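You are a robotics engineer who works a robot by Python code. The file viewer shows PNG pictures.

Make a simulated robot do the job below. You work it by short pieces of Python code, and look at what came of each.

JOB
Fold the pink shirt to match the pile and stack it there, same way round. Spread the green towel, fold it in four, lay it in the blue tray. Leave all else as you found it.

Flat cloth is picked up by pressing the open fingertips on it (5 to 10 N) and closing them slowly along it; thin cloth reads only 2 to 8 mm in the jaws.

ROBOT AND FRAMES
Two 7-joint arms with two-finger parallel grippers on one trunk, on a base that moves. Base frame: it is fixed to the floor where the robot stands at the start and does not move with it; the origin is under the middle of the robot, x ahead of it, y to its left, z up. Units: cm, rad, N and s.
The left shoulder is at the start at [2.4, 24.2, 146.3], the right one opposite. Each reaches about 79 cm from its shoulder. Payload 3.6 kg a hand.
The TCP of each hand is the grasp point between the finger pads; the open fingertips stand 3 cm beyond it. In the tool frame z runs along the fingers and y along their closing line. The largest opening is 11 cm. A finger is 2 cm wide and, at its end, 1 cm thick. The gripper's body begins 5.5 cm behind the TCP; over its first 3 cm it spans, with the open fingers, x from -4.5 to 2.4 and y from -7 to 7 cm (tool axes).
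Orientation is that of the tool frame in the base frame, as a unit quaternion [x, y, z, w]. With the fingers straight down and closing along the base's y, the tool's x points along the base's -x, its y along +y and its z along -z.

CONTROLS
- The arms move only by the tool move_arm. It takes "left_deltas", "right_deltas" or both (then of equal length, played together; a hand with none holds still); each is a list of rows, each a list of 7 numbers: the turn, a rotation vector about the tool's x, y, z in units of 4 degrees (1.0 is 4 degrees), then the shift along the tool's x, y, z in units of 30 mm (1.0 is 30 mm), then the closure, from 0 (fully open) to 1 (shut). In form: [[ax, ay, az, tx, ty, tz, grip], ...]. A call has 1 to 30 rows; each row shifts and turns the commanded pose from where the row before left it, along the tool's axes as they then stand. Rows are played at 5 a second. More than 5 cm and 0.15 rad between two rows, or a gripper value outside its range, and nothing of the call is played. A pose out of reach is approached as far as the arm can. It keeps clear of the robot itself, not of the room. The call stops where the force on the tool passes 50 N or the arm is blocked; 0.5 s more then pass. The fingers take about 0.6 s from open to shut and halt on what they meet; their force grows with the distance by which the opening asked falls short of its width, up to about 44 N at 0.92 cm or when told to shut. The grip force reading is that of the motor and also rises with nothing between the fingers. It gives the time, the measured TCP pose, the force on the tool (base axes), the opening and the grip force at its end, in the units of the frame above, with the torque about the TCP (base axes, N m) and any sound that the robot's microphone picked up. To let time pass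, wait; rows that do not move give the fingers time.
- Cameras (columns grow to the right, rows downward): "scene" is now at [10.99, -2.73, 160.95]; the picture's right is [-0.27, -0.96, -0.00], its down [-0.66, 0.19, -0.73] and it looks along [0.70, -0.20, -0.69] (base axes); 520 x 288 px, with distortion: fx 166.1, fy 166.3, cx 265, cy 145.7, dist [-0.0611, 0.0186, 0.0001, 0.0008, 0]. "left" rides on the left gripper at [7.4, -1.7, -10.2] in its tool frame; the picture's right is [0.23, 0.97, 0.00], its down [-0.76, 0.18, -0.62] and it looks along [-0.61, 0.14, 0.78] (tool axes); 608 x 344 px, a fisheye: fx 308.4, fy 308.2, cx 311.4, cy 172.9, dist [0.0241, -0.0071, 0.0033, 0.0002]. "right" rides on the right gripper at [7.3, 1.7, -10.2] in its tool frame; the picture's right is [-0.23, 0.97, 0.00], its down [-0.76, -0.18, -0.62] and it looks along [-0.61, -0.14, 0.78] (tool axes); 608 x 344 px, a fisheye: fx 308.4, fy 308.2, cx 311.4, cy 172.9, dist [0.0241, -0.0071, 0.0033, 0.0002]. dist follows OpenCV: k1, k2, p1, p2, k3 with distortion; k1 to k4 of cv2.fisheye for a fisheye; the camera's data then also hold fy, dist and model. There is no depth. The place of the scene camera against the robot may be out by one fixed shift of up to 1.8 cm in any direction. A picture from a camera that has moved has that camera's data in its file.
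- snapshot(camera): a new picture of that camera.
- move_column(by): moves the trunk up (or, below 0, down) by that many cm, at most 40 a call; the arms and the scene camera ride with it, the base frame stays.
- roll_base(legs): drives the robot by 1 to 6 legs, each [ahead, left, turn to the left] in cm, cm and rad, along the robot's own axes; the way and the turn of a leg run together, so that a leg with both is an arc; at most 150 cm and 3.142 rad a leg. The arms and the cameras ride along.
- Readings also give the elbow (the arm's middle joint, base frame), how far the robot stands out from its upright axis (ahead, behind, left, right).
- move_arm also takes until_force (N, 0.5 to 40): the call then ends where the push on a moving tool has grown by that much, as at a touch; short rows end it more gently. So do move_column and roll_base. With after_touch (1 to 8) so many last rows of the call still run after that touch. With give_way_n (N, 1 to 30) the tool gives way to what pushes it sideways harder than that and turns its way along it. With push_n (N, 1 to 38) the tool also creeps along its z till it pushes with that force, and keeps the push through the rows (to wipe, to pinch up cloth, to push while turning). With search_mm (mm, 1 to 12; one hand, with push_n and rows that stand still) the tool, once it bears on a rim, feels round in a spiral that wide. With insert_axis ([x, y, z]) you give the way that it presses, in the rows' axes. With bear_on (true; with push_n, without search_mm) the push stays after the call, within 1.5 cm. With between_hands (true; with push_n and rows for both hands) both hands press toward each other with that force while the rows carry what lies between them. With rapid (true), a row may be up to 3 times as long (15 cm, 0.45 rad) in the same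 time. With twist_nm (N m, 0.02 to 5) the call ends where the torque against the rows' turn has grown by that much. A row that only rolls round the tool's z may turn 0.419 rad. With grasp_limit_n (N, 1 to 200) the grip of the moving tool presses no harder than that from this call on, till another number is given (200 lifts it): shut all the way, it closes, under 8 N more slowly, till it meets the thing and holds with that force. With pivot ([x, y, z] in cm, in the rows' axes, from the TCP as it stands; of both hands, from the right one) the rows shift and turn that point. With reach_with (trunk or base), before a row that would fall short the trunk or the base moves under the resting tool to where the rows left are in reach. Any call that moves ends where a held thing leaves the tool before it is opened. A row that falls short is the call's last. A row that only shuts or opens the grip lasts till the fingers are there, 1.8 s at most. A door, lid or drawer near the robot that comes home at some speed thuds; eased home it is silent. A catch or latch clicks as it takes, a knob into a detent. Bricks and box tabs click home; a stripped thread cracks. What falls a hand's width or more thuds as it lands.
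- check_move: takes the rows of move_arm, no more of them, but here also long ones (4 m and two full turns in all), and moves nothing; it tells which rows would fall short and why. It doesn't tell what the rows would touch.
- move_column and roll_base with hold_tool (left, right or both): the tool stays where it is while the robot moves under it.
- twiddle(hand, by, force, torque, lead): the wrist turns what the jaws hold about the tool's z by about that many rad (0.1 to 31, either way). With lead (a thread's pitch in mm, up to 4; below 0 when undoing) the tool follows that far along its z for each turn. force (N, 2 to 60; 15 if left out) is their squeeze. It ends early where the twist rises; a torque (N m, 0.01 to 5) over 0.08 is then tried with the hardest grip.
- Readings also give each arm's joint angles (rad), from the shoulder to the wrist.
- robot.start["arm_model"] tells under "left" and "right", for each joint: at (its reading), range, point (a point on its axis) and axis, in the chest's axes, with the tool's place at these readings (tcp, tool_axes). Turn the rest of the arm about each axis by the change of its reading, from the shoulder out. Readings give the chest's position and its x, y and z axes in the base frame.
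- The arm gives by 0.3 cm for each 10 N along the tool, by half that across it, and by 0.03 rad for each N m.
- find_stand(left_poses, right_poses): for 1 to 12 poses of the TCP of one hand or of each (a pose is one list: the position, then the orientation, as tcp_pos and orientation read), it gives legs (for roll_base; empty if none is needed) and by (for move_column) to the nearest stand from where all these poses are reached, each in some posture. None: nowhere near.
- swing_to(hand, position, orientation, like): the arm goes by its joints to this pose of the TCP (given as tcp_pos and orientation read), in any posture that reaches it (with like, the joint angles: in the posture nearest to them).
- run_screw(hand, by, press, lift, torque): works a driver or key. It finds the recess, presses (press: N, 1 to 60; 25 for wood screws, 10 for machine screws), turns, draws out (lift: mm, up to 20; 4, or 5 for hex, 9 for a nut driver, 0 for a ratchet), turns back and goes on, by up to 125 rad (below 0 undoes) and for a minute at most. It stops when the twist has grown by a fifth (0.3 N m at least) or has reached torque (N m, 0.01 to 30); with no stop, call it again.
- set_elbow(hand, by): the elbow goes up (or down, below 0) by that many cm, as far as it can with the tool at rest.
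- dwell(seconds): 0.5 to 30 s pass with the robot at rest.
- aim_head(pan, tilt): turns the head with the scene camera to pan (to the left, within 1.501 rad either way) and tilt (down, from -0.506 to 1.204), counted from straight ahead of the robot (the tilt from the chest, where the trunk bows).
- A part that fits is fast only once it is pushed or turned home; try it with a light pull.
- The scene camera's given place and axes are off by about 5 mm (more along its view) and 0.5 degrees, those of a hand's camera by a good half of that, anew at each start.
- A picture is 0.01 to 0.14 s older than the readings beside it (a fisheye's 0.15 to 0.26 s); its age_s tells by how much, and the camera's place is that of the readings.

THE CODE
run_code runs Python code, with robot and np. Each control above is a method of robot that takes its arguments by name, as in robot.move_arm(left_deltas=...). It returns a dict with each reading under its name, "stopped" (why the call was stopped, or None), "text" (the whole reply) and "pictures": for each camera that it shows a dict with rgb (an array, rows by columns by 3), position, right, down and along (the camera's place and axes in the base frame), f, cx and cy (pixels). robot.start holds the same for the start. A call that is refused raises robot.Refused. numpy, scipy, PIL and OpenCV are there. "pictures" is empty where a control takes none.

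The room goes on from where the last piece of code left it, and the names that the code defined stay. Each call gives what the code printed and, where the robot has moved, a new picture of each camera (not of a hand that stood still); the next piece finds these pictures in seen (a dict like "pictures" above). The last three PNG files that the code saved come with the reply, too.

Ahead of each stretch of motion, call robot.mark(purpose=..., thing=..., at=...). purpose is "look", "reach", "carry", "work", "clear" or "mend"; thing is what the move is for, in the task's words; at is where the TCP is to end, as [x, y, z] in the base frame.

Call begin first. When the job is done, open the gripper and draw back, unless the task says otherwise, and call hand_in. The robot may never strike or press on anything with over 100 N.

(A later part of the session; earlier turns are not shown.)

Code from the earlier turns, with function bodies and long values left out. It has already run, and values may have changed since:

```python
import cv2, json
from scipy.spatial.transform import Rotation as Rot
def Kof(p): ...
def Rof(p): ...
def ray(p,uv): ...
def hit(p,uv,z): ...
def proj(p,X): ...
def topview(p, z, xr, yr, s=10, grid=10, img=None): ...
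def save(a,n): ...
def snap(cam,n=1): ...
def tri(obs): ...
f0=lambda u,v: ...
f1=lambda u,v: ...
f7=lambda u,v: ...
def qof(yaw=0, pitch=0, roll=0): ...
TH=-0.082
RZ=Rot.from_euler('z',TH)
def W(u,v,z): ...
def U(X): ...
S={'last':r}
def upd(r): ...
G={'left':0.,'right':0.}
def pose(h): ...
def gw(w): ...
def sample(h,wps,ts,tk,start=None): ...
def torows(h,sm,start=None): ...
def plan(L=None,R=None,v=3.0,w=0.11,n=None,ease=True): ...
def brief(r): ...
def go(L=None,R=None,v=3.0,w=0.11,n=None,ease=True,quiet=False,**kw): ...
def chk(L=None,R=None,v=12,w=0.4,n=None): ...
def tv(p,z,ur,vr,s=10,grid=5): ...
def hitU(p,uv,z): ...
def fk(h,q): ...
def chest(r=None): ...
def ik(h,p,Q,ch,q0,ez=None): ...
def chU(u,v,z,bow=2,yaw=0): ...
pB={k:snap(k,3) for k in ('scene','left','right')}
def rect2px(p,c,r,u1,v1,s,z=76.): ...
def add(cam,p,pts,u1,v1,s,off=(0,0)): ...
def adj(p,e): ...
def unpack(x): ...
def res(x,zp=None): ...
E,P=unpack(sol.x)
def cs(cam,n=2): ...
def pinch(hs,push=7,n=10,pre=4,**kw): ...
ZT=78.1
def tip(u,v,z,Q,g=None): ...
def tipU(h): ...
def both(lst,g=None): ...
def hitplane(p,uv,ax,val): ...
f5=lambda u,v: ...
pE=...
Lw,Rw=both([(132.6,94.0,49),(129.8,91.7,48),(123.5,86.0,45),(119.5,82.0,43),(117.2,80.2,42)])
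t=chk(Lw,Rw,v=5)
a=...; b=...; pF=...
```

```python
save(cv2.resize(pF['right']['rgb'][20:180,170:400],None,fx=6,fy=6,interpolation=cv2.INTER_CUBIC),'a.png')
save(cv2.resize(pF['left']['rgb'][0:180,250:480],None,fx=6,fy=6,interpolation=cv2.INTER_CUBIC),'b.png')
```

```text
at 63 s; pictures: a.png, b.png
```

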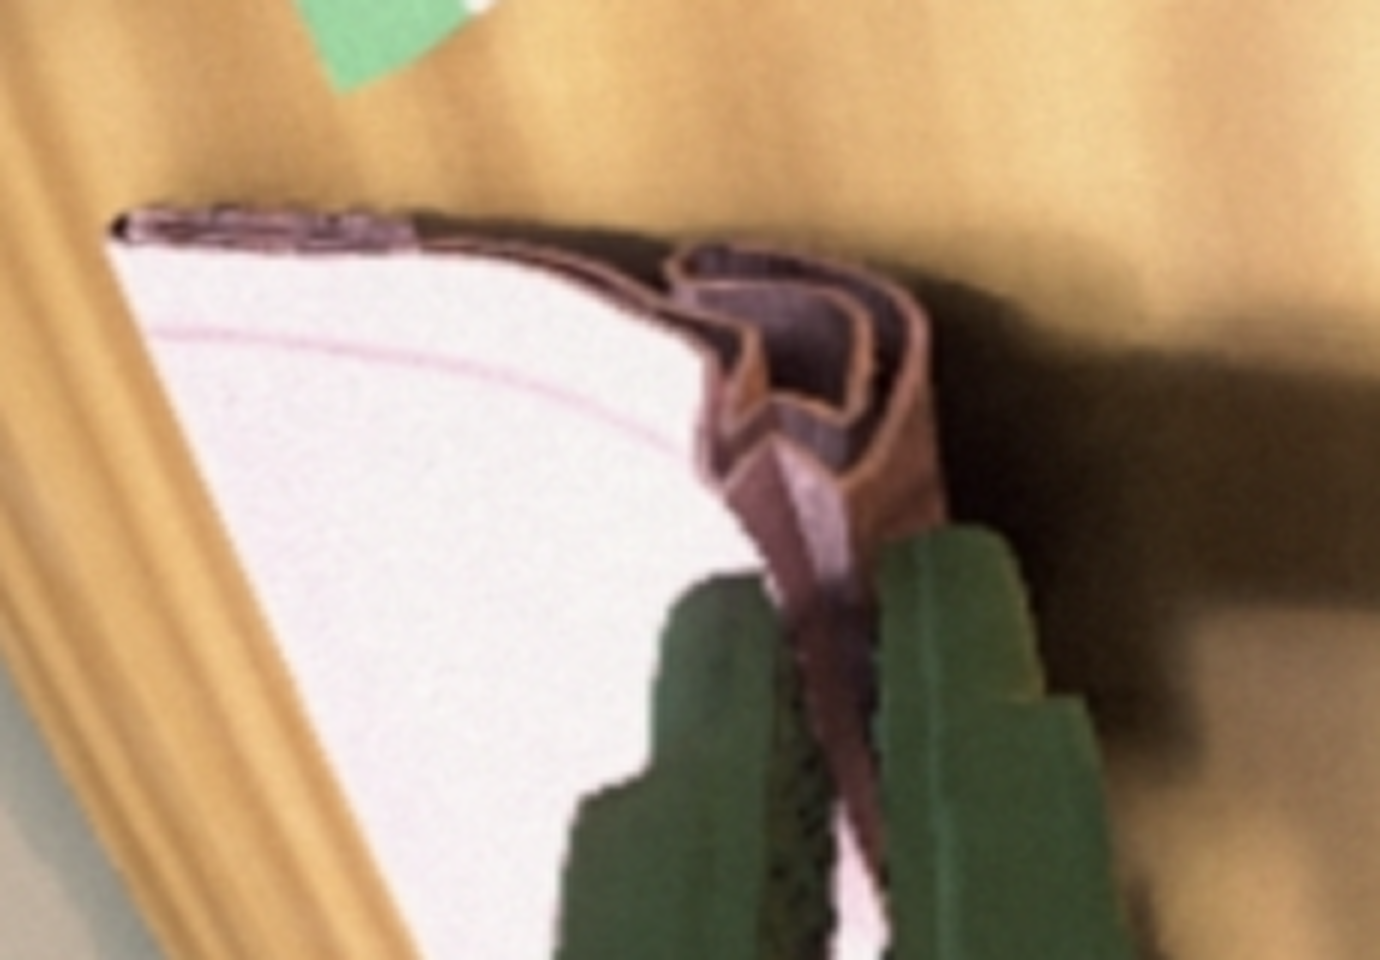

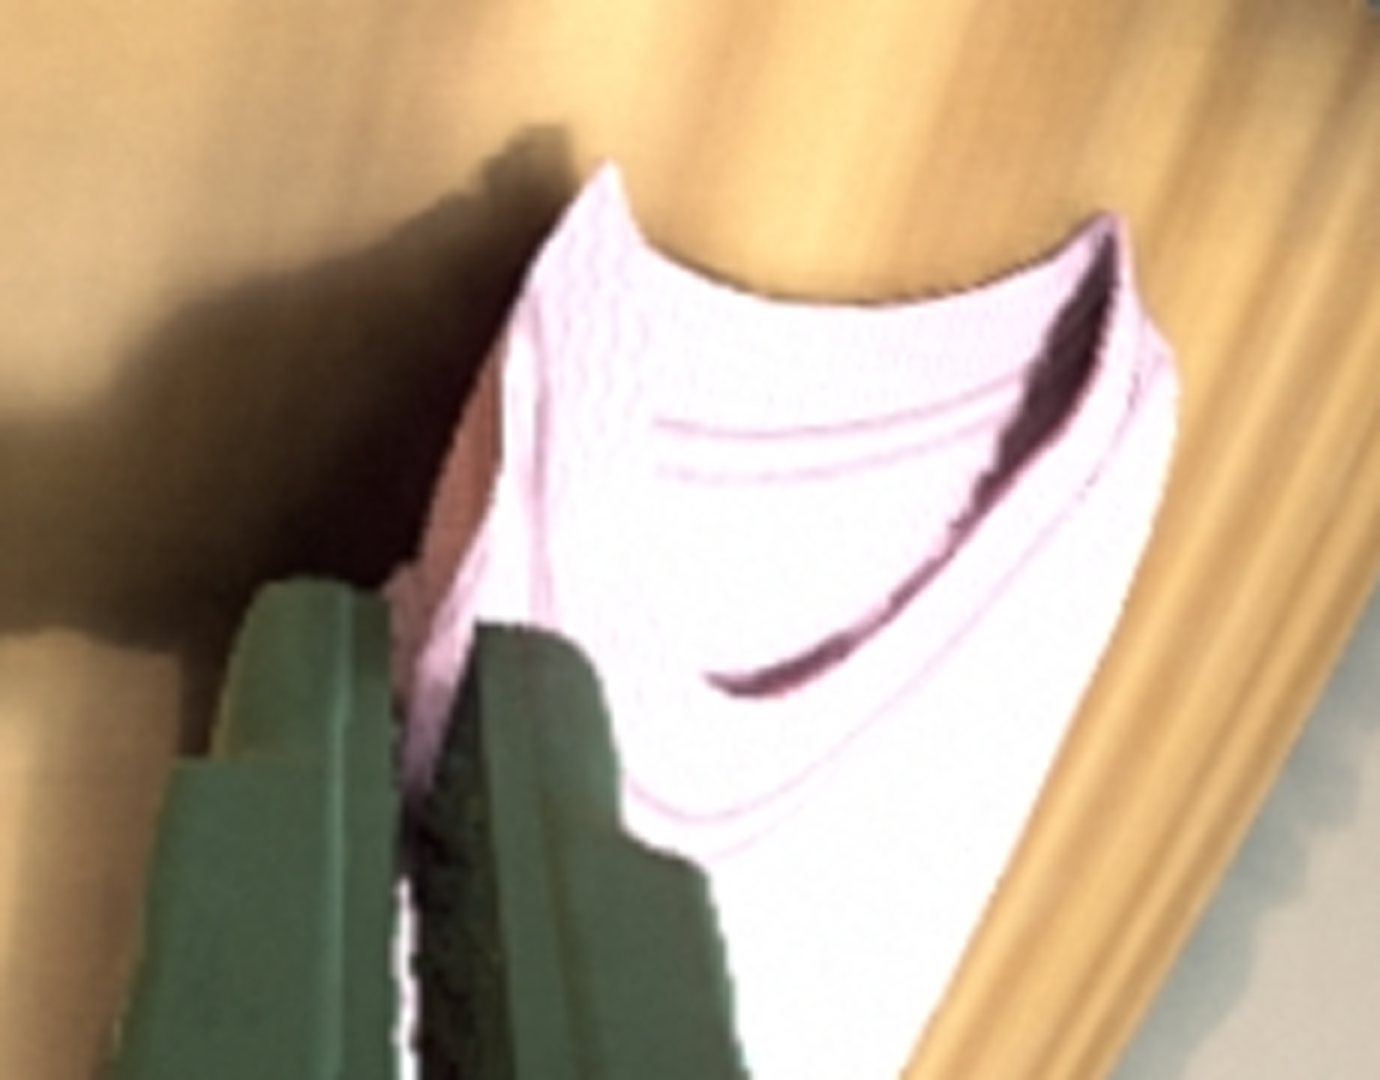

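```python
Lw,Rw=both([(115.9,79.7,43)])
robot.mark(purpose="work",thing="pink shirt",at=list(Lw[-1][0]))
r=go(Lw,Rw,v=0.6,ease=False,quiet=True)
Lc,Rc=both([(112.3,80.2,43),(108,85,40)],gw(2.0))
robot.mark(purpose="clear",thing="pink shirt",at=list(Lc[-1][0]))
r=upd(robot.move_arm(left_deltas=[[0]*6+[gw(2.0)]],right_deltas=[[0]*6+[gw(2.0)]]));G['left']=G['right']=gw(2.0)
r=go(Lc,Rc,v=1.4)
pF={k:cs(k,3) for k in ('scene','left','right')}
a=tv(pF['left'],ZT+.8,(108,140),(0,36),20,2);b=tv(pF['right'],ZT+.8,(108,140),(-20,16),20,2)
save(np.hstack([a,b]),'a.png')
save(tv(pF['scene'],ZT+.8,(105,145),(-20,38),22,2),'b.png')
```

```text
t 72.0 stop None
 left uvz [106.2   26.94  87.26] F [ 0.5 -0.7 -0.4] w 2.03 g 0.1 elbow [ 75.  49. 100.] q [ 0.58  0.66 -0.9   1.96  0.65 -1.53 -0.13]
 right uvz [106.02 -11.81  87.29] F [0.3 0.4 0.2] w 2.03 g 0.0 elbow [ 77. -36. 103.] q [ 0.7   0.73 -1.06  1.96  0.68 -1.5  -0.02]
 base [56.18, 2.99, -0.081] chest [ 60.    7.4 122.7] out [54.0, 31.0, 49.0, 50.0]
 left joints allow a turn about the tool's z of: [3.84, -2.618] | right joints allow a turn about the tool's z of: [3.316, -3.84]
  err left [ 0.03 -0.06 -0.04] 0.2
  err right [ 0.05 -0.11 -0.01] 0.5
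at 72 s; pictures: scene, right, left, a.png, b.png
```

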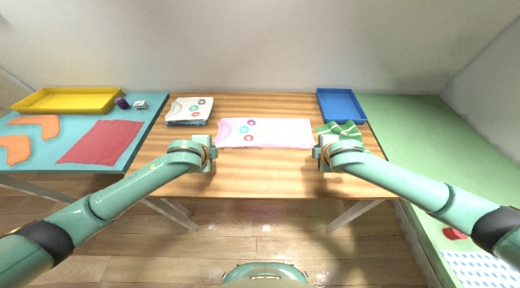

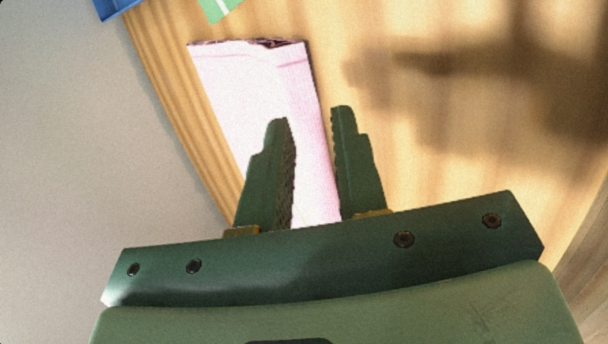

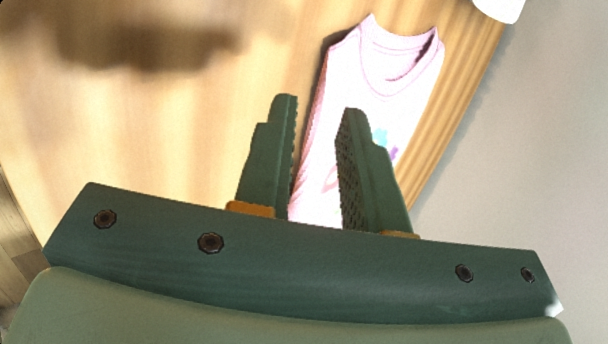

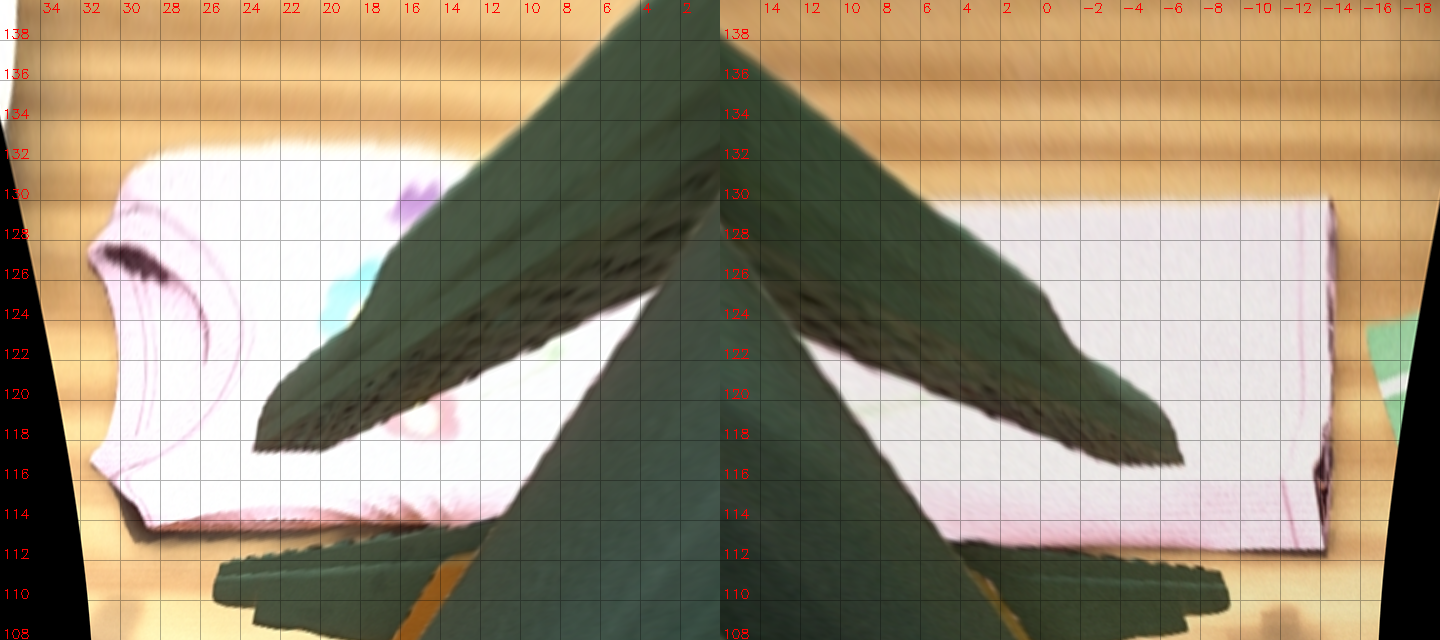

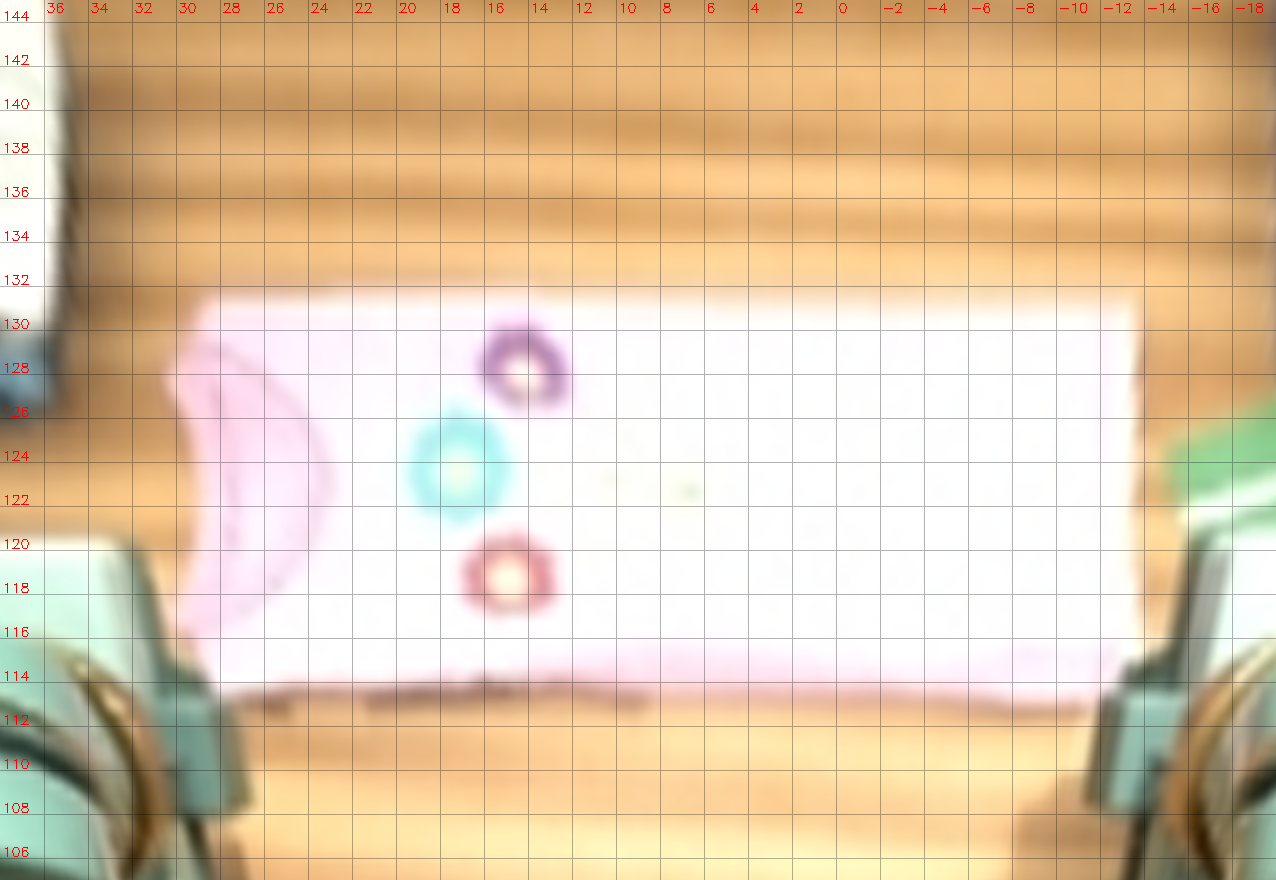

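```python
p=pB['scene'];p=adj(p,E['scene'])
save(cv2.resize(p['rgb'][185:288,110:410],None,fx=5,fy=5,interpolation=cv2.INTER_CUBIC),'a.png')
print(U(p['position']))
for z in (0,20,30,50,70): print(z,hitU(p,[(265,262),(222,275),(309,275),(196,230),(327,230)],z).round(1).tolist())
# probe own body with fingers pointing back
for z in (92,84,78,72,62):
  for u in (74,71,68,65,62):
    d,_=plan([(W(92,25,max(z,84)),qof(-90,0)),(W(u+8,7.4,z+2),qof(-90,-30)),(W(u,7.4,z),qof(-90,-55))],None,8,0.4,None,False)
    t=robot.check_move(**d)['text']
    if 'every' not in t: print(z,u,t[:150]);break
  else: print(z,'free to',u)
```

```text
[ 71.7966683    7.47891749 134.51545853]
0 [[75.9, 7.2, 0.0], [68.4, 35.3, 0.0], [68.6, -21.5, 0.0], [95.3, 58.9, 0.0], [95.8, -39.0, 0.0]]
20 [[75.3, 7.3, 20.0], [68.9, 31.2, 20.0], [69.1, -17.2, 20.0], [91.8, 51.2, 20.0], [92.2, -32.1, 20.0]]
30 [[75.0, 7.3, 30.0], [69.1, 29.1, 30.0], [69.3, -15.0, 30.0], [90.0, 47.4, 30.0], [90.4, -28.6, 30.0]]
50 [[74.4, 7.3, 50.0], [69.7, 25.0, 50.0], [69.8, -10.7, 50.0], [86.5, 39.8, 50.0], [86.9, -21.7, 50.0]]
70 [[73.8, 7.4, 70.0], [70.2, 20.8, 70.0], [70.3, -6.4, 70.0], [83.1, 32.1, 70.0], [83.3, -14.8, 70.0]]
92 71 left hand would fall short: row 6 (row 6: the arm would meet the robot's body; short by 1.5 cm and 0.087 rad; the last pose is in reach with the trunk
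84 62 left hand would fall short: row 6, 7 (row 6: the arm would meet the robot's body; short by 2.9 cm and 0.07 rad; no clear posture reaches the last pose
78 62 left hand would fall short: row 7 (row 7: the arm would meet the robot's body; short by 3.1 cm and 0.157 rad; no clear posture reaches the last pose f
72 68 left hand would fall short: row 7 (row 7: the arm would meet the robot's body; short by 2.3 cm and 0.122 rad; the last pose is in reach with the trunk
62 74 left hand would fall short: row 7 (row 7: the arm would meet the robot's body; short by 4.1 cm and 0.209 rad; the last pose is in reach with the trunk
at 72 s; pictures: scene, a.png
```

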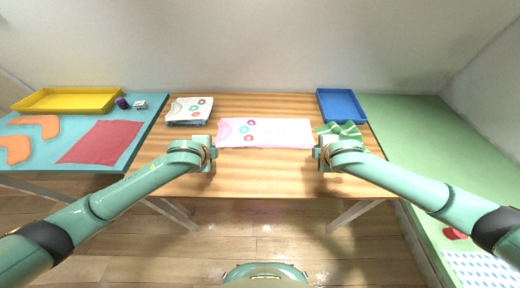

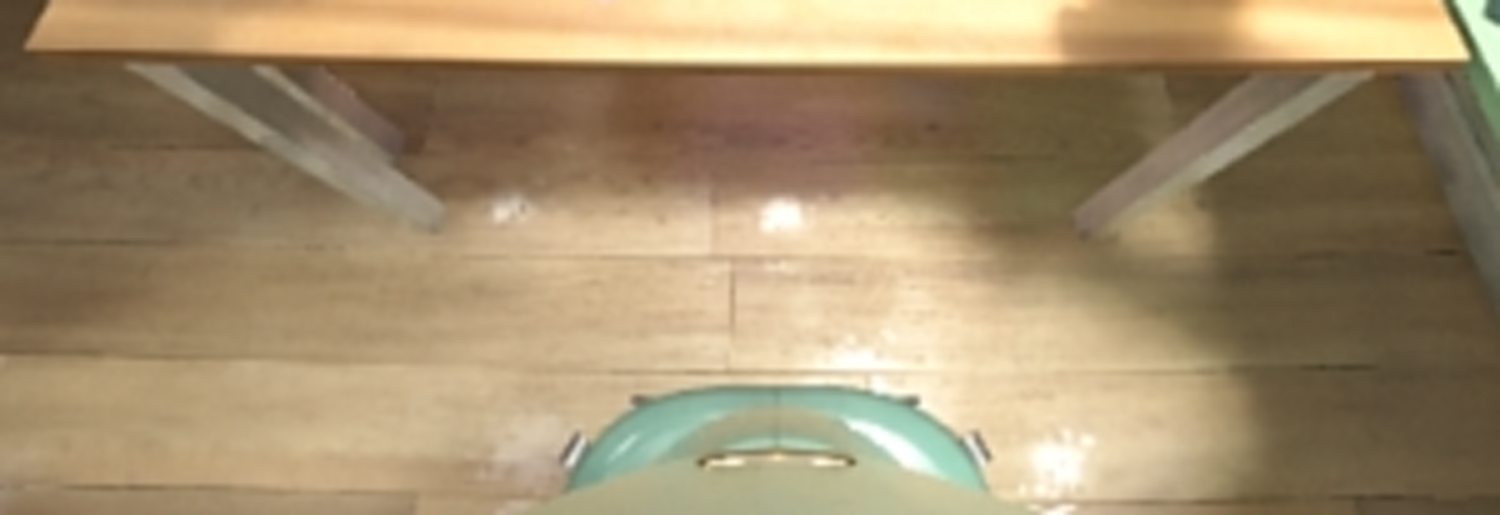

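```python
def baseU():
    b=S['last']['robot x, y, heading'];x=U([b[0],b[1],0]);return x[0],x[1],np.degrees(b[2]-TH)
def virt(wps,stand):
    b=baseU();Rr=Rot.from_euler('z',b[2]-stand[2],degrees=True);o=[]
    for w in wps: o.append((Rr.apply(w[0]-W(stand[0],stand[1],0))+W(b[0],b[1],0),Rr*w[1])+tuple(w[2:]))
    return o
def leg(stand):
    b=baseU();d=Rot.from_euler('z',-b[2],degrees=True).apply([stand[0]-b[0],stand[1]-b[1],0]);return [float(d[0]),float(d[1]),float(np.radians(stand[2]-b[2]))]
def ikseq(h,wps,ez=112):
    q=np.array(S['last'][h+'_joint angles']);o=[]
    for w in wps:
        q,e,el=ik(h,w[0],w[1],chest(),q,ez=ez);o.append('%s e%.1f'%(q.round(1),e))
    return o
PN,PF=32,8
def seqs():
    L=[tip(115.8,8.5,86,qof(0,PN)),tip(115.8,8.5,78.2,qof(0,PN))];R=[tip(128.7,8.5,86,qof(0,PF)),tip(128.7,8.5,78.2,qof(0,PF))]
    L2=[tip(120,20,103,qof(0,PN,20)),tip(129.3,54,103,qof(0,PN,35)),tip(129.3,36,83.5,qof(0,PN,40))];R2=[tip(133,20,103,qof(0,PF,20)),tip(142.3,54,103,qof(0,PF,35)),tip(142.3,36,83.5,qof(0,PF,40))]
    return L,R,L2,R2
L1,R1,L2,R2=seqs()
for st in [(76,24,20),(77,20,25),(78,16,30),(76,20,35),(78,24,10)]:
    print(st);
    for h,w in (('left',L1+L2),('right',R1+R2)): print(' ',h,ikseq(h,virt(w,st)))
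    chk(virt(L1+L2,st),virt(R1+R2,st),v=9)
```

```text
(76, 24, 20)
  left ['[ 0.8 -0.4 -1.6  1.5  0.7 -1.8  1.9] e4.5', '[ 0.7 -0.4 -1.6  1.3  0.5 -1.5  1.7] e4.3', '[ 1.6 -0.4 -1.5  1.6  1.7 -2.3  2.4] e3.4', '[ 1.3  0.2 -1.2  1.6  1.3 -2.5  1.8] e0.0', '[ 1.1 -0.4 -1.6  0.8  0.9 -2.   1.8] e1.7']
  right ['[ 1.   1.1 -1.2  1.9  1.6 -1.7  1.7] e0.0', '[ 1.1  1.  -1.5  1.8  1.4 -1.3  1.6] e0.0', '[ 1.1  0.8 -0.7  1.8  2.  -2.   1.8] e0.0', '[ 1.5 -0.3 -0.1  0.3  0.9 -1.3  0.9] e1.8', '[ 1.2 -0.4  1.2  0.8  0.1 -1.6  0.2] e0.2']
left hand would fall short: row 4, 5, 6, 7, 8, 9, 10, 17 (row 4: joint 2 at its end (1 is at the shoulder); short by 1.1 cm and 0.035 rad; the last pose is in reach with the trunk moved by -10.0 cm; with reach_with the robot looks for a place from which the rows are in reach)
right hand would fall short: row 14, 15 (row 14: the arm is stretched; short by 3.5 cm and 0.052 rad; another posture of the arm reaches the last pose; with reach_with the robot looks for a place from which the rows are in reach)
(77, 20, 25)
  left ['[ 0.8 -0.4 -1.6  1.5  0.8 -1.8  1.8] e2.9', '[ 0.6 -0.4 -1.6  1.3  0.5 -1.6  1.7] e2.6', '[ 1.5 -0.4 -1.5  1.6  1.7 -2.4  2.4] e2.3', '[ 1.3  0.2 -1.2  1.5  1.2 -2.3  1.6] e0.0', '[ 1.1 -0.4 -1.6  0.9  0.9 -1.9  1.8] e1.1']
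  right ['[ 0.9  1.1 -1.1  2.   1.5 -1.7  1.8] e0.0', '[ 1.1  1.1 -1.5  1.9  1.3 -1.4  1.8] e0.0', '[ 1.1  0.9 -0.7  1.9  1.9 -2.   1.9] e0.0', '[ 1.5 -0.3 -0.1  0.3  0.8 -1.3  1. ] e1.5', '[ 1.  -0.4  1.   0.9  0.3 -1.6  0.3] e0.2']
left hand would fall short: row 5, 6, 7, 8, 9, 10, 17 (row 5: the arm would meet the robot's body; short by 3.6 cm and 0.175 rad; the last pose is in reach with the trunk moved by -10.0 cm; with reach_with the robot looks for a place from which the rows are in reach)
right hand would fall short: row 14, 15 (row 14: the arm is stretched; short by 2.8 cm and 0.052 rad; another posture of the arm reaches the last pose; with reach_with the robot looks for a place from which the rows are in reach)
(78, 16, 30)
  left ['[ 0.8 -0.4 -1.6  1.5  0.8 -1.9  1.8] e1.4', '[ 0.7 -0.4 -1.7  1.3  0.6 -1.6  1.7] e1.0', '[ 1.5 -0.4 -1.5  1.6  1.7 -2.5  2.3] e1.2', '[ 1.3  0.2 -1.2  1.5  1.1 -2.2  1.4] e0.0', '[ 1.1 -0.4 -1.7  0.9  0.8 -1.9  1.7] e0.7']
  right ['[ 0.9  1.1 -1.1  2.1  1.5 -1.7  2. ] e0.0', '[ 1.   1.1 -1.5  1.9  1.3 -1.4  1.9] e0.0', '[ 1.1  0.9 -0.7  2.   1.9 -2.   2. ] e0.0', '[ 1.5 -0.2 -0.1  0.3  0.8 -1.3  1.1] e1.3', '[ 1.  -0.4  0.9  1.   0.4 -1.6  0.4] e0.2']
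left hand would fall short: row 5, 6, 7, 8, 9, 10 (row 5: the arm would meet the robot's body; short by 1.3 cm and 0.07 rad; the last pose is in reach with the trunk moved by -10.0 cm; with reach_with the robot looks for a place from which the rows are in reach)
right hand would fall short: row 14, 15 (row 14: the arm is stretched; short by 2.4 cm and 0.035 rad; another posture of the arm reaches the last pose; with reach_with the robot looks for a place from which the rows are in reach)
(76, 20, 35)
  left ['[ 0.7 -0.4 -1.6  1.5  0.6 -1.6  1.6] e5.8', '[ 0.5 -0.4 -1.6  1.3  0.3 -1.4  1.4] e5.4', '[ 1.6 -0.4 -1.6  1.6  1.5 -2.   2. ] e6.2', '[ 1.3 -0.1 -1.1  1.2  0.9 -2.1  1.3] e0.0', '[ 1.  -0.4 -1.6  1.   0.6 -1.7  1.6] e5.4']
  right ['[ 0.2  1.3 -0.5  2.1  1.5 -1.7  1.8] e0.0', '[ 0.5  1.2 -1.   2.   1.3 -1.4  1.8] e0.0', '[ 0.8  1.1 -0.4  2.1  2.  -2.   1.9] e0.0', '[ 1.3 -0.1 -0.1  0.7  0.9 -1.7  1.2] e0.1', '[ 1.3 -0.3  1.8  1.2 -0.2 -1.6 -0.1] e0.0']
left hand would fall short: row 4, 5, 6, 7, 8, 9, 10, 11, 12, 18 (row 4: the arm would meet the robot's body; short by 0.9 cm and 0.017 rad; no clear posture reaches the last pose from here; it does with the base 7.1 cm ahead and -7.1 to the left; with reach_with the robot looks for a place from which the rows are in reach)
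(78, 24, 10)
  left ['[ 1.  -0.4 -1.6  1.4  1.  -2.   2.2] e1.2', '[ 0.8 -0.4 -1.7  1.2  0.7 -1.7  2. ] e1.2', '[ 1.6 -0.3 -1.5  1.6  2.2 -2.8  2.9] e0.1', '[ 1.3  0.5 -1.3  1.9  1.7 -2.8  2.2] e0.0', '[ 1.4 -0.2 -2.1  1.1  1.5 -2.   2.3] e0.0']
  right ['[ 1.2  0.9 -1.4  1.9  1.6 -1.7  1.7] e0.0', '[ 1.3  0.8 -1.7  1.7  1.4 -1.3  1.6] e0.0', '[ 1.2  0.6 -0.9  1.7  1.9 -2.   1.8] e0.0', '[ 1.6 -0.4 -1.5  0.3  2.1 -1.1  1. ] e4.0', '[ 1.4 -0.  -2.   0.4  2.8 -0.9  0.3] e0.0']
left hand would fall short: row 5, 6, 7, 8 (row 5: the arm would meet the robot's body; short by 0.4 cm and 0.052 rad; another posture of the arm reaches the last pose; with reach_with the robot looks for a place from which the rows are in reach)
right hand would fall short: row 12, 13, 14, 15, 16 (row 12: joint 2 at its end (1 is at the shoulder); short by 3.2 cm and 0.017 rad; another posture of the arm reaches the last pose; with reach_with the robot looks for a place from which the rows are in reach)
at 72 s; pictures: scene
```

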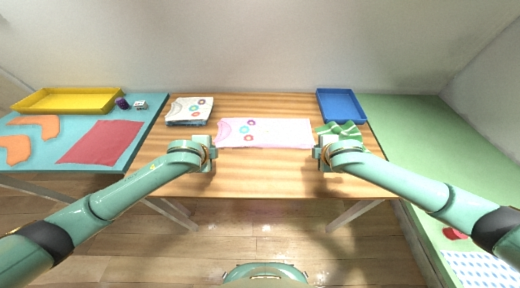

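```python
st1=(70,2,15)
L1=[tip(115.8,8.5,86,qof(0,PN)),tip(115.8,8.5,78.2,qof(0,PN)),tip(115.8,8.5,92,qof(0,PN,10)),tip(116,11,105,qof(0,PN,40))]
R1=[tip(128.7,8.5,86,qof(0,PF)),tip(128.7,8.5,78.2,qof(0,PF)),tip(128.7,8.5,92,qof(0,PF,10)),tip(128.9,11,105,qof(0,PF,40))]
for h,w in (('left',L1),('right',R1)): print(' ',h,ikseq(h,virt(w,st1)))
chk(virt(L1,st1),virt(R1,st1),v=8)
L2=[tip(125,33,105,qof(0,PN,40)),tip(129.3,54,104,qof(0,PN,55)),tip(129.3,45,93,qof(0,PN,48)),tip(129.3,36,83.5,qof(0,PN,40))]
R2=[tip(138,33,105,qof(0,PF,40)),tip(142.3,54,104,qof(0,PF+5,55)),tip(142.3,45,93,qof(0,PF+5,48)),tip(142.3,36,83.5,qof(0,PF+5,40))]
for st in [(79,20,20),(79,21,15),(79,18,22)]:
    print(st)
    for h,w in (('left',L2),('right',R2)): print(' ',h,ikseq(h,virt(w,st)))
    chk(virt(L1[:1],st1)+virt(L2,st),virt(R1[:1],st1)+virt(R2,st),v=7)
```

```text
left ['[ 1.4  0.1 -1.8  1.8  1.1 -1.6  2. ] e0.0', '[ 1.4  0.  -2.1  1.6  0.9 -1.3  2.1] e0.0', '[ 1.4  0.  -1.6  1.8  1.3 -2.1  2.2] e0.0', '[ 1.8 -0.2 -1.7  1.5  2.3 -2.8  2.8] e0.2']
  right ['[ 1.3  0.2 -1.4  1.1  1.6 -1.7  1.7] e0.0', '[ 1.4  0.1 -1.8  0.9  1.7 -1.3  1.5] e0.0', '[ 1.3  0.4 -1.2  1.3  1.7 -1.7  1.7] e0.0', '[ 1.2  0.5 -0.9  1.5  1.8 -1.5  1.5] e0.0']
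every row is in reach
(79, 20, 20)
  left ['[ 0.7 -0.4 -0.9  1.7  0.5 -2.8  1.6] e3.8', '[ 1.  -0.  -0.9  1.5  0.7 -2.8  1.6] e0.1', '[ 1.4 -0.  -1.7  1.3  1.5 -2.5  2.2] e0.0', '[ 1.4 -0.3 -2.1  1.   1.4 -1.9  2.1] e0.0']
  right ['[ 1.2  0.5 -0.9  1.6  1.8 -1.5  1.6] e0.0', '[ 1.3 -0.3 -0.2  0.6  1.1 -1.2  0.8] e0.1', '[ 1.  -0.4  0.3  0.9  0.7 -1.5  0.6] e0.1', '[ 0.9 -0.4  0.5  1.   0.6 -1.6  0.4] e0.1']
left hand would fall short: row 15 (row 15: the arm would meet the other arm; short by 1.4 cm and 0.017 rad; the last pose is in reach with the trunk moved by -10.0 cm; with reach_with the robot looks for a place from which the rows are in reach)
(79, 21, 15)
  left ['[ 0.7 -0.4 -0.9  1.7  0.4 -2.8  1.5] e3.8', '[ 0.9 -0.  -0.7  1.6  0.5 -2.8  1.5] e0.1', '[ 1.4  0.1 -1.7  1.4  1.6 -2.6  2.4] e0.0', '[ 1.4 -0.2 -2.1  1.1  1.5 -2.   2.2] e0.0']
  right ['[ 1.3  0.4 -0.9  1.5  1.8 -1.5  1.5] e0.0', '[ 1.4 -0.4 -0.3  0.3  1.2 -1.1  0.6] e0.6', '[ 1.3  0.1 -1.3  0.7  1.9 -0.8  0.8] e0.0', '[ 1.4  0.2 -1.8  0.9  2.2 -0.6  0.6] e0.0']
left hand would fall short: row 15 (row 15: the arm would meet the other arm; short by 2.6 cm and 0.035 rad; another posture of the arm reaches the last pose; with reach_with the robot looks for a place from which the rows are in reach)
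right hand would fall short: row 11 (row 11: the arm is stretched; short by 1.1 cm and 0.017 rad; another posture of the arm reaches the last pose; with reach_with the robot looks for a place from which the rows are in reach)
(79, 18, 22)
  left ['[ 0.7 -0.4 -0.9  1.7  0.6 -2.8  1.6] e3.2', '[ 1.1  0.1 -1.   1.5  0.9 -2.8  1.7] e0.2', '[ 1.4 -0.  -1.7  1.3  1.4 -2.4  2.1] e0.0', '[ 1.4 -0.3 -2.1  1.   1.4 -1.9  2.1] e0.0']
  right ['[ 1.2  0.5 -0.9  1.6  1.7 -1.5  1.6] e0.0', '[ 1.3 -0.3 -0.1  0.5  1.  -1.2  0.7] e0.1', '[ 1.  -0.4  0.3  0.9  0.7 -1.5  0.6] e0.1', '[ 0.9 -0.4  0.5  1.   0.5 -1.5  0.5] e0.1']
every row is in reach
at 72 s; pictures: scene
```

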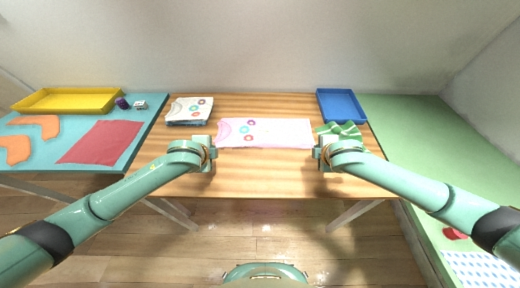

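```python
def q2(pitch,roll,yaw=0):
    R0=np.array([[-1,0,0],[0,1,0],[0,0,-1.]])
    return RZ*Rot.from_euler('x',roll,degrees=True)*Rot.from_euler('y',-pitch,degrees=True)*Rot.from_euler('z',yaw,degrees=True)*Rot.from_matrix(R0)
PN,PF=32,12
L1=[tip(115.8,8.5,86,q2(PN,0)),tip(115.8,8.5,78.2,q2(PN,0)),tip(115.8,8.5,92,q2(PN,5)),tip(116,11,104,q2(PN+5,15))]
R1=[tip(128.7,8.5,86,q2(PF,0)),tip(128.7,8.5,78.2,q2(PF,0)),tip(128.7,8.5,92,q2(PF,5)),tip(128.9,11,104,q2(PF+5,15))]
for h,w in (('left',L1),('right',R1)): print(' ',h,ikseq(h,virt(w,st1)))
chk(virt(L1,st1),virt(R1,st1),v=8)
L2=[tip(125,33,104,q2(PN+5,15)),tip(129.3,53,103,q2(PN+8,42)),tip(129.3,45,93,q2(PN+8,42)),tip(129.3,36,83.5,q2(PN+5,42))]
R2=[tip(138,33,104,q2(PF+5,15)),tip(142.3,53,103,q2(PF+10,42)),tip(142.3,45,93,q2(PF+10,42)),tip(142.3,36,83.5,q2(PF+5,42))]
for st in [(79,20,20),(79,21,15),(79,18,22),(77,19,22),(78,20,25)]:
    print(st)
    for h,w in (('left',L2),('right',R2)): print(' ',h,ikseq(h,virt(w,st)))
    chk(virt(L1[:1],st1)+virt(L2,st),virt(R1[:1],st1)+virt(R2,st),v=7)
```

```text
left ['[ 1.4  0.1 -1.8  1.8  1.1 -1.6  2. ] e0.0', '[ 1.4  0.  -2.1  1.6  0.9 -1.3  2.1] e0.0', '[ 1.3  0.1 -1.6  1.8  1.3 -1.9  2. ] e0.0', '[ 1.3  0.1 -1.3  1.9  1.7 -2.7  2.3] e0.0']
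  right ['[ 1.3  0.3 -1.5  1.2  1.5 -1.6  1.7] e0.0', '[ 1.4  0.2 -1.8  1.   1.6 -1.3  1.6] e0.0', '[ 1.3  0.3 -1.3  1.4  1.6 -1.8  1.8] e0.0', '[ 1.3  0.3 -0.9  1.5  1.6 -2.1  2. ] e0.0']
left hand would fall short: row 8, 9 (row 8: the arm would meet the robot's body; short by 1.1 cm and 0.017 rad; another posture of the arm reaches the last pose; with reach_with the robot looks for a place from which the rows are in reach)
(79, 20, 20)
  left ['[ 1.3  0.1 -1.3  1.9  1.6 -2.5  2. ] e0.0', '[ 1.3  0.5 -1.3  1.9  1.1 -2.2  1.4] e0.0', '[ 1.4  0.2 -1.7  1.7  1.  -2.1  1.7] e0.0', '[ 1.4 -0.2 -2.1  1.3  1.2 -1.9  1.9] e0.0']
  right ['[ 1.3  0.3 -0.9  1.5  1.6 -2.1  2. ] e0.0', '[ 1.3 -0.2 -0.6  0.8  0.9 -1.3  1.5] e0.0', '[ 1.3  0.2 -1.4  1.1  1.2 -0.8  1.7] e0.0', '[ 1.3  0.4 -1.8  1.1  1.5 -0.4  1.4] e0.0']
left hand would fall short: row 7 (row 7: the arm would meet the robot's body; short by 6.1 cm and 0.07 rad; another posture of the arm reaches the last pose; with reach_with the robot looks for a place from which the rows are in reach)
(79, 21, 15)
  left ['[ 1.3  0.2 -1.3  2.   1.7 -2.6  2.2] e0.0', '[ 1.3  0.6 -1.3  2.   1.1 -2.3  1.5] e0.0', '[ 1.4  0.3 -1.7  1.8  1.1 -2.2  1.8] e0.0', '[ 1.4 -0.1 -2.1  1.4  1.2 -2.   2. ] e0.0']
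  right ['[ 1.3  0.2 -0.9  1.4  1.6 -2.1  1.9] e0.0', '[ 1.3 -0.4 -0.5  0.6  0.8 -1.2  1.3] e0.1', '[ 1.3  0.1 -1.4  1.   1.3 -0.8  1.6] e0.0', '[ 1.4  0.3 -1.8  1.   1.7 -0.4  1.1] e0.0']
every row is in reach
(79, 18, 22)
  left ['[ 1.3  0.1 -1.3  1.9  1.5 -2.4  1.9] e0.0', '[ 1.3  0.5 -1.3  1.9  1.  -2.1  1.3] e0.0', '[ 1.4  0.2 -1.7  1.7  1.  -2.   1.6] e0.0', '[ 1.4 -0.2 -2.1  1.3  1.1 -1.8  1.8] e0.0']
  right ['[ 1.  -0.4 -0.   1.5  0.9 -2.6  1.6] e0.1', '[ 1.2 -0.4 -0.2  0.7  0.6 -1.3  1.3] e0.0', '[ 0.9 -0.4  0.   1.1  0.5 -1.3  1. ] e0.1', '[ 0.7 -0.4  0.4  1.1  0.6 -1.4  0.6] e0.1']
every row is in reach
(77, 19, 22)
  left ['[ 1.3  0.1 -1.3  1.8  1.4 -2.4  1.8] e0.0', '[ 1.3  0.4 -1.3  1.8  1.  -2.1  1.2] e0.0', '[ 1.4  0.2 -1.7  1.6  0.9 -2.   1.5] e0.0', '[ 1.4 -0.2 -2.1  1.2  1.1 -1.8  1.7] e0.0']
  right ['[ 1.3  0.3 -0.8  1.4  1.6 -2.1  2. ] e0.0', '[ 1.3 -0.3 -0.2  0.7  0.6 -1.2  1.2] e0.0', '[ 0.9 -0.4  0.1  1.   0.5 -1.3  1. ] e0.1', '[ 0.8 -0.4  0.5  1.   0.5 -1.4  0.5] e0.1']
left hand would fall short: row 7 (row 7: the arm would meet the other arm; short by 1.1 cm and 0.017 rad; another posture of the arm reaches the last pose; with reach_with the robot looks for a place from which the rows are in reach)
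(78, 20, 25)
  left ['[ 1.3 -0.  -1.3  1.8  1.4 -2.4  1.8] e0.0', '[ 1.3  0.3 -1.4  1.8  1.  -2.1  1.2] e0.0', '[ 1.4  0.1 -1.7  1.6  1.  -2.   1.5] e0.0', '[ 1.4 -0.3 -2.2  1.1  1.1 -1.7  1.7] e0.0']
  right ['[ 1.3  0.4 -0.9  1.6  1.6 -2.2  2.1] e0.0', '[ 1.3  0.  -0.8  1.   1.  -1.2  1.6] e0.0', '[ 1.3  0.4 -1.4  1.2  1.2 -0.8  1.8] e0.0', '[ 1.3  0.5 -1.7  1.2  1.4 -0.4  1.5] e0.0']
left hand would fall short: row 6, 7 (row 6: the arm would meet the other arm; short by 0.7 cm and 0.017 rad; the last pose is in reach with the trunk moved by -15.0 cm; with reach_with the robot looks for a place from which the rows are in reach)
at 72 s; pictures: scene
```

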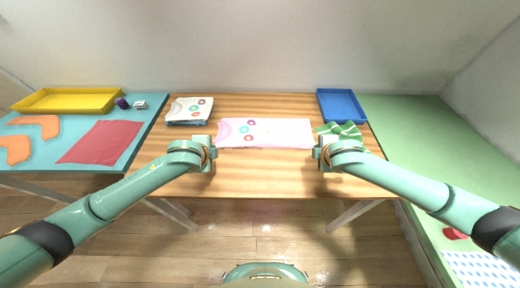

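```python
st1=(69.5,0,15)
Lw=virt([tip(115.0,8.5,86,q2(PN,0),gw(5))],st1);Rw=virt([tip(128.5,8.5,86,q2(PF,0),gw(5))],st1)
print([U(x[0][0]) for x in (Lw,Rw)],leg(st1))
Lw=[(W(101,17,91),qof(-55,36),gw(3.5))]+Lw;Rw=[(W(112,-9,91),qof(40,26),gw(3.5))]+Rw
t=chk(Lw,Rw,v=5,w=0.2)
if 'every row' in t:
    robot.mark(purpose="reach",thing="pink shirt",at=list(W(122,8.5,88)))
    r=go(Lw,Rw,v=3,w=0.12)
    r=upd(robot.roll_base(legs=[leg(st1)]));brief(r);print(baseU())
    pG={k:cs(k,3) for k in ('scene','left','right')}
    a=tv(pG['left'],ZT+.6,(104,140),(-12,28),20,2);b=tv(pG['right'],ZT+.6,(104,140),(-12,28),20,2)
    save(np.hstack([a,b]),'a.png')
    save(tv(pG['scene'],ZT+.6,(88,160),(-48,68),13),'b.png')
    print(tipU('left'),tipU('right'))
```

```text
[array([100.36345432,   4.47173048,  88.54414429]), array([114.34029637,   0.74162327,  88.9344428 ])] [13.746088248938724, -7.5953022280591815, 0.26079938779914946]
every row is in reach
t 76.1 stop None
 left uvz [100.41   4.41  88.69] F [ 0.5 -0.3  0.1] w 4.93 g 0.0 elbow [72. 26. 93.] q [ 0.36 -0.13 -0.73  1.81  0.44 -1.92  1.07]
 right uvz [114.3    0.76  88.93] F [0.1 0.3 0.1] w 4.82 g 0.1 elbow [ 87. -14. 103.] q [ 0.95 -0.03 -0.68  1.11  1.01 -2.06  1.56]
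 base [56.18, 2.99, -0.081] chest [ 60.    7.4 122.8] out [62.0, 31.0, 30.0, 30.0]
 left joints allow a turn about the tool's z of: [5.585, 0.0] | right joints allow a turn about the tool's z of: [1.745, -4.712]
  err left [ 0.04 -0.06  0.15] 0.4
  err right [-0.04  0.02 -0.  ] 0.1
t 79.1 stop None
 left uvz [113.74  10.74  88.76] F [ 0.7 -0.3 -0.1] w 4.93 g 0.0 elbow [82. 26. 94.] q [ 0.42 -0.07 -0.8   1.81  0.52 -1.95  1.18]
 right uvz [128.14  10.84  89.01] F [-0.   0.3 -0.1] w 4.82 g 0.0 elbow [105. -11. 103.] q [ 0.95 -0.03 -0.68  1.11  1.01 -2.06  1.56]
 base [69.98, -3.94, 0.188] chest [ 73.9   2.9 122.8] out [62.0, 31.0, 30.0, 30.0]
(np.float64(70.06757709834575), np.float64(1.8051702322429204), np.float64(15.469860468532229))
[115.32500946  10.73964385  86.21147406] [128.76348226  10.84628876  86.0749766 ]
at 79 s; pictures: scene, right, left, a.png, b.png
```

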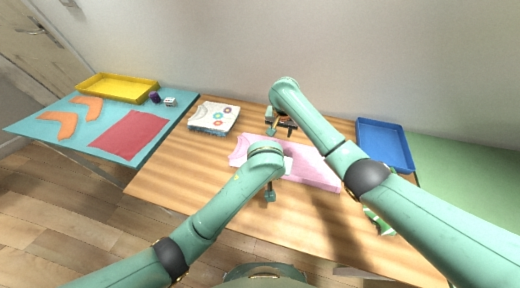

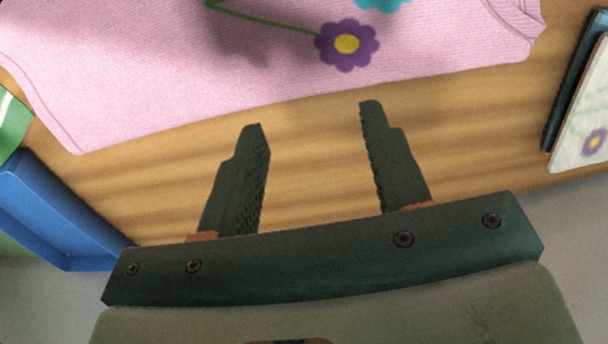

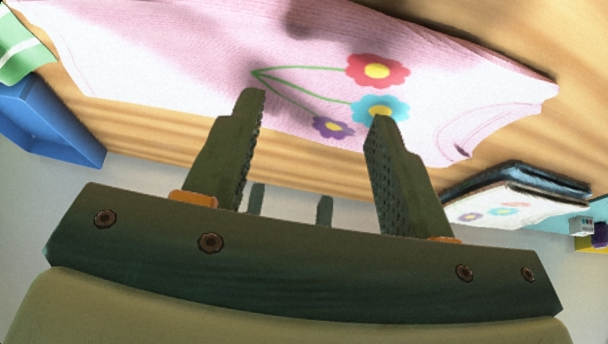

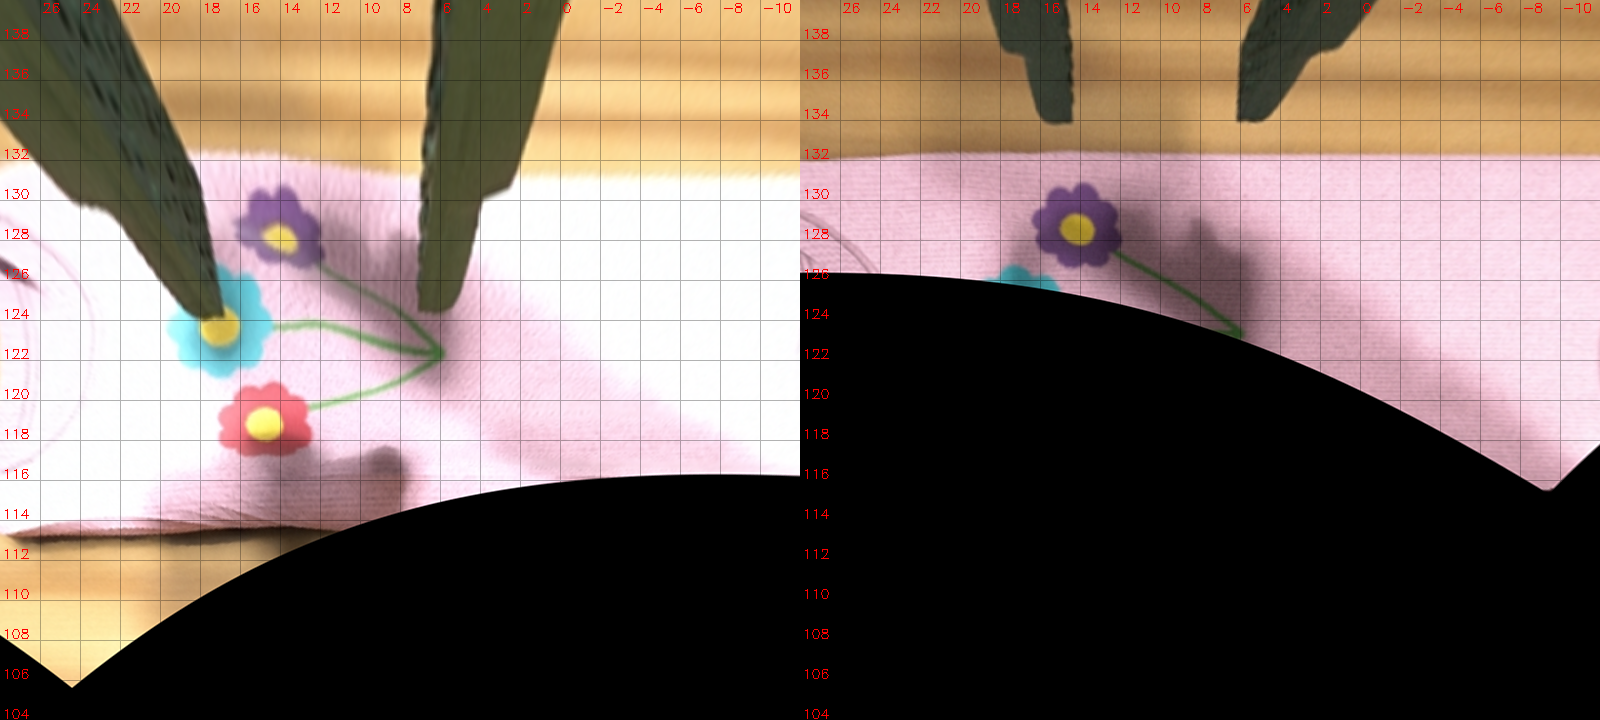

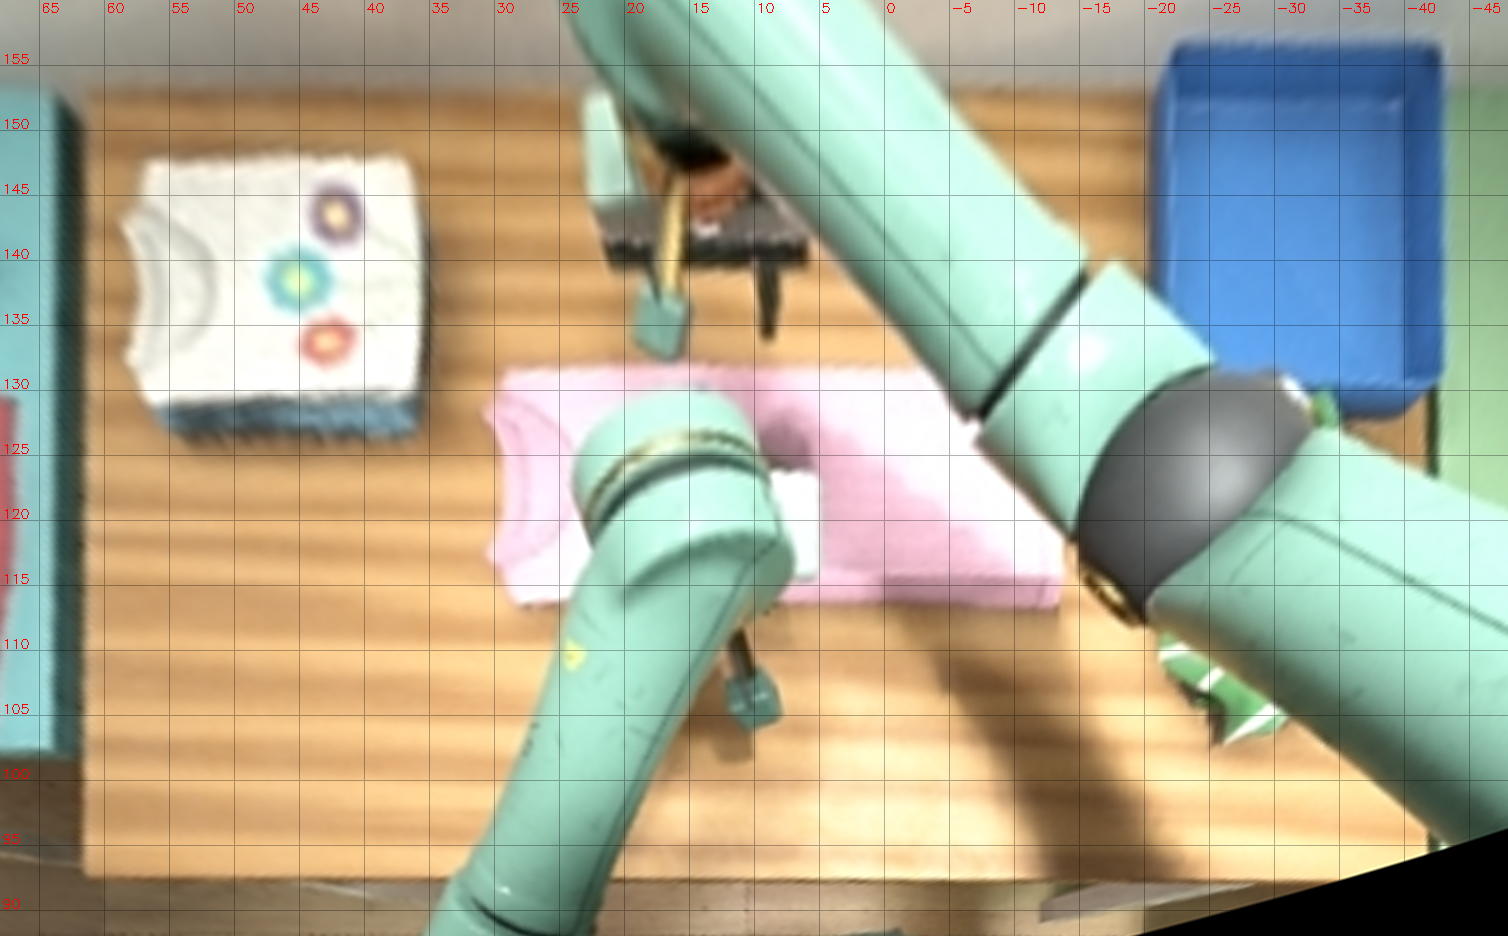

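```python
vM=8.0;uN,uF=116.5,129.2
L1=[tip(uN,vM,81,q2(PN,0)),tip(uN,vM,78.6,q2(PN,0)),tip(uN,vM,92,q2(PN,5)),tip(uN+2,12,104,q2(PN+5,15))]
R1=[tip(uF,vM,81,q2(PF,0)),tip(uF,vM,78.6,q2(PF,0)),tip(uF,vM,92,q2(PF,5)),tip(uF+2,12,104,q2(PF+5,15))]
t=chk(L1,R1,v=3)
```

```text
every row is in reach
at 79 s; pictures: scene
```

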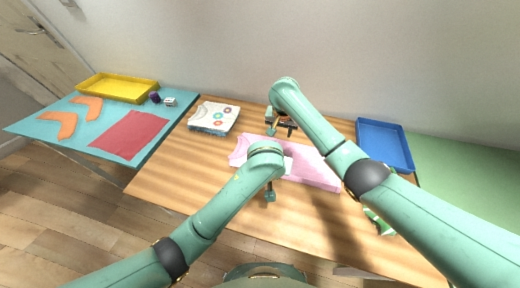

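```python
robot.mark(purpose="reach",thing="pink shirt",at=list(tip(uN,vM,78.6,q2(PN,0))[0]))
r=go([tip(uN,vM,80.8,q2(PN,0))],[tip(uF,vM,80.5,q2(PF,0))],v=2,quiet=True)
r=go([tip(uN,vM,77.8,q2(PN,0))],[tip(uF,vM,77.5,q2(PF,0))],v=0.4,ease=False,until_force=3)
print(tipU('left'),tipU('right'))
```

```text
t 82.6 stop stopped in row 7 (left hand): the force on the tool changed by as much as was asked; the commanded pose now lies on the row's line, as far along as the tool got
 left uvz [114.89   8.03  81.43] F [ 1.2 -0.5  1.4] w 4.93 g 0.0 elbow [82. 26. 94.] q [ 0.46 -0.06 -0.94  1.54  0.38 -1.62  1.18]
 right uvz [128.56   8.08  81.43] F [0.1 0.1 0.9] w 4.82 g 0.1 elbow [104. -13. 102.] q [ 0.88  0.03 -0.73  0.99  0.89 -1.77  1.4 ]
 base [69.98, -3.95, 0.188] chest [ 73.9   2.8 122.8] out [62.0, 31.0, 30.0, 31.0]
 left joints allow a turn about the tool's z of: [5.411, -0.349] | right joints allow a turn about the tool's z of: [1.92, -4.538] | stopped in row 7 (left hand): the force on the tool changed by as much as was asked; the commanded pose now lies on the row's line, as far along as the tool got
  err left [-0.02  0.03  1.09] 0.3
  err right [-0.02  0.08  1.  ] 0.2
[116.48637011   8.03244325  78.8909233 ] [129.18125827   8.0781071   78.49495095]
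at 83 s; pictures: scene, right, left
```

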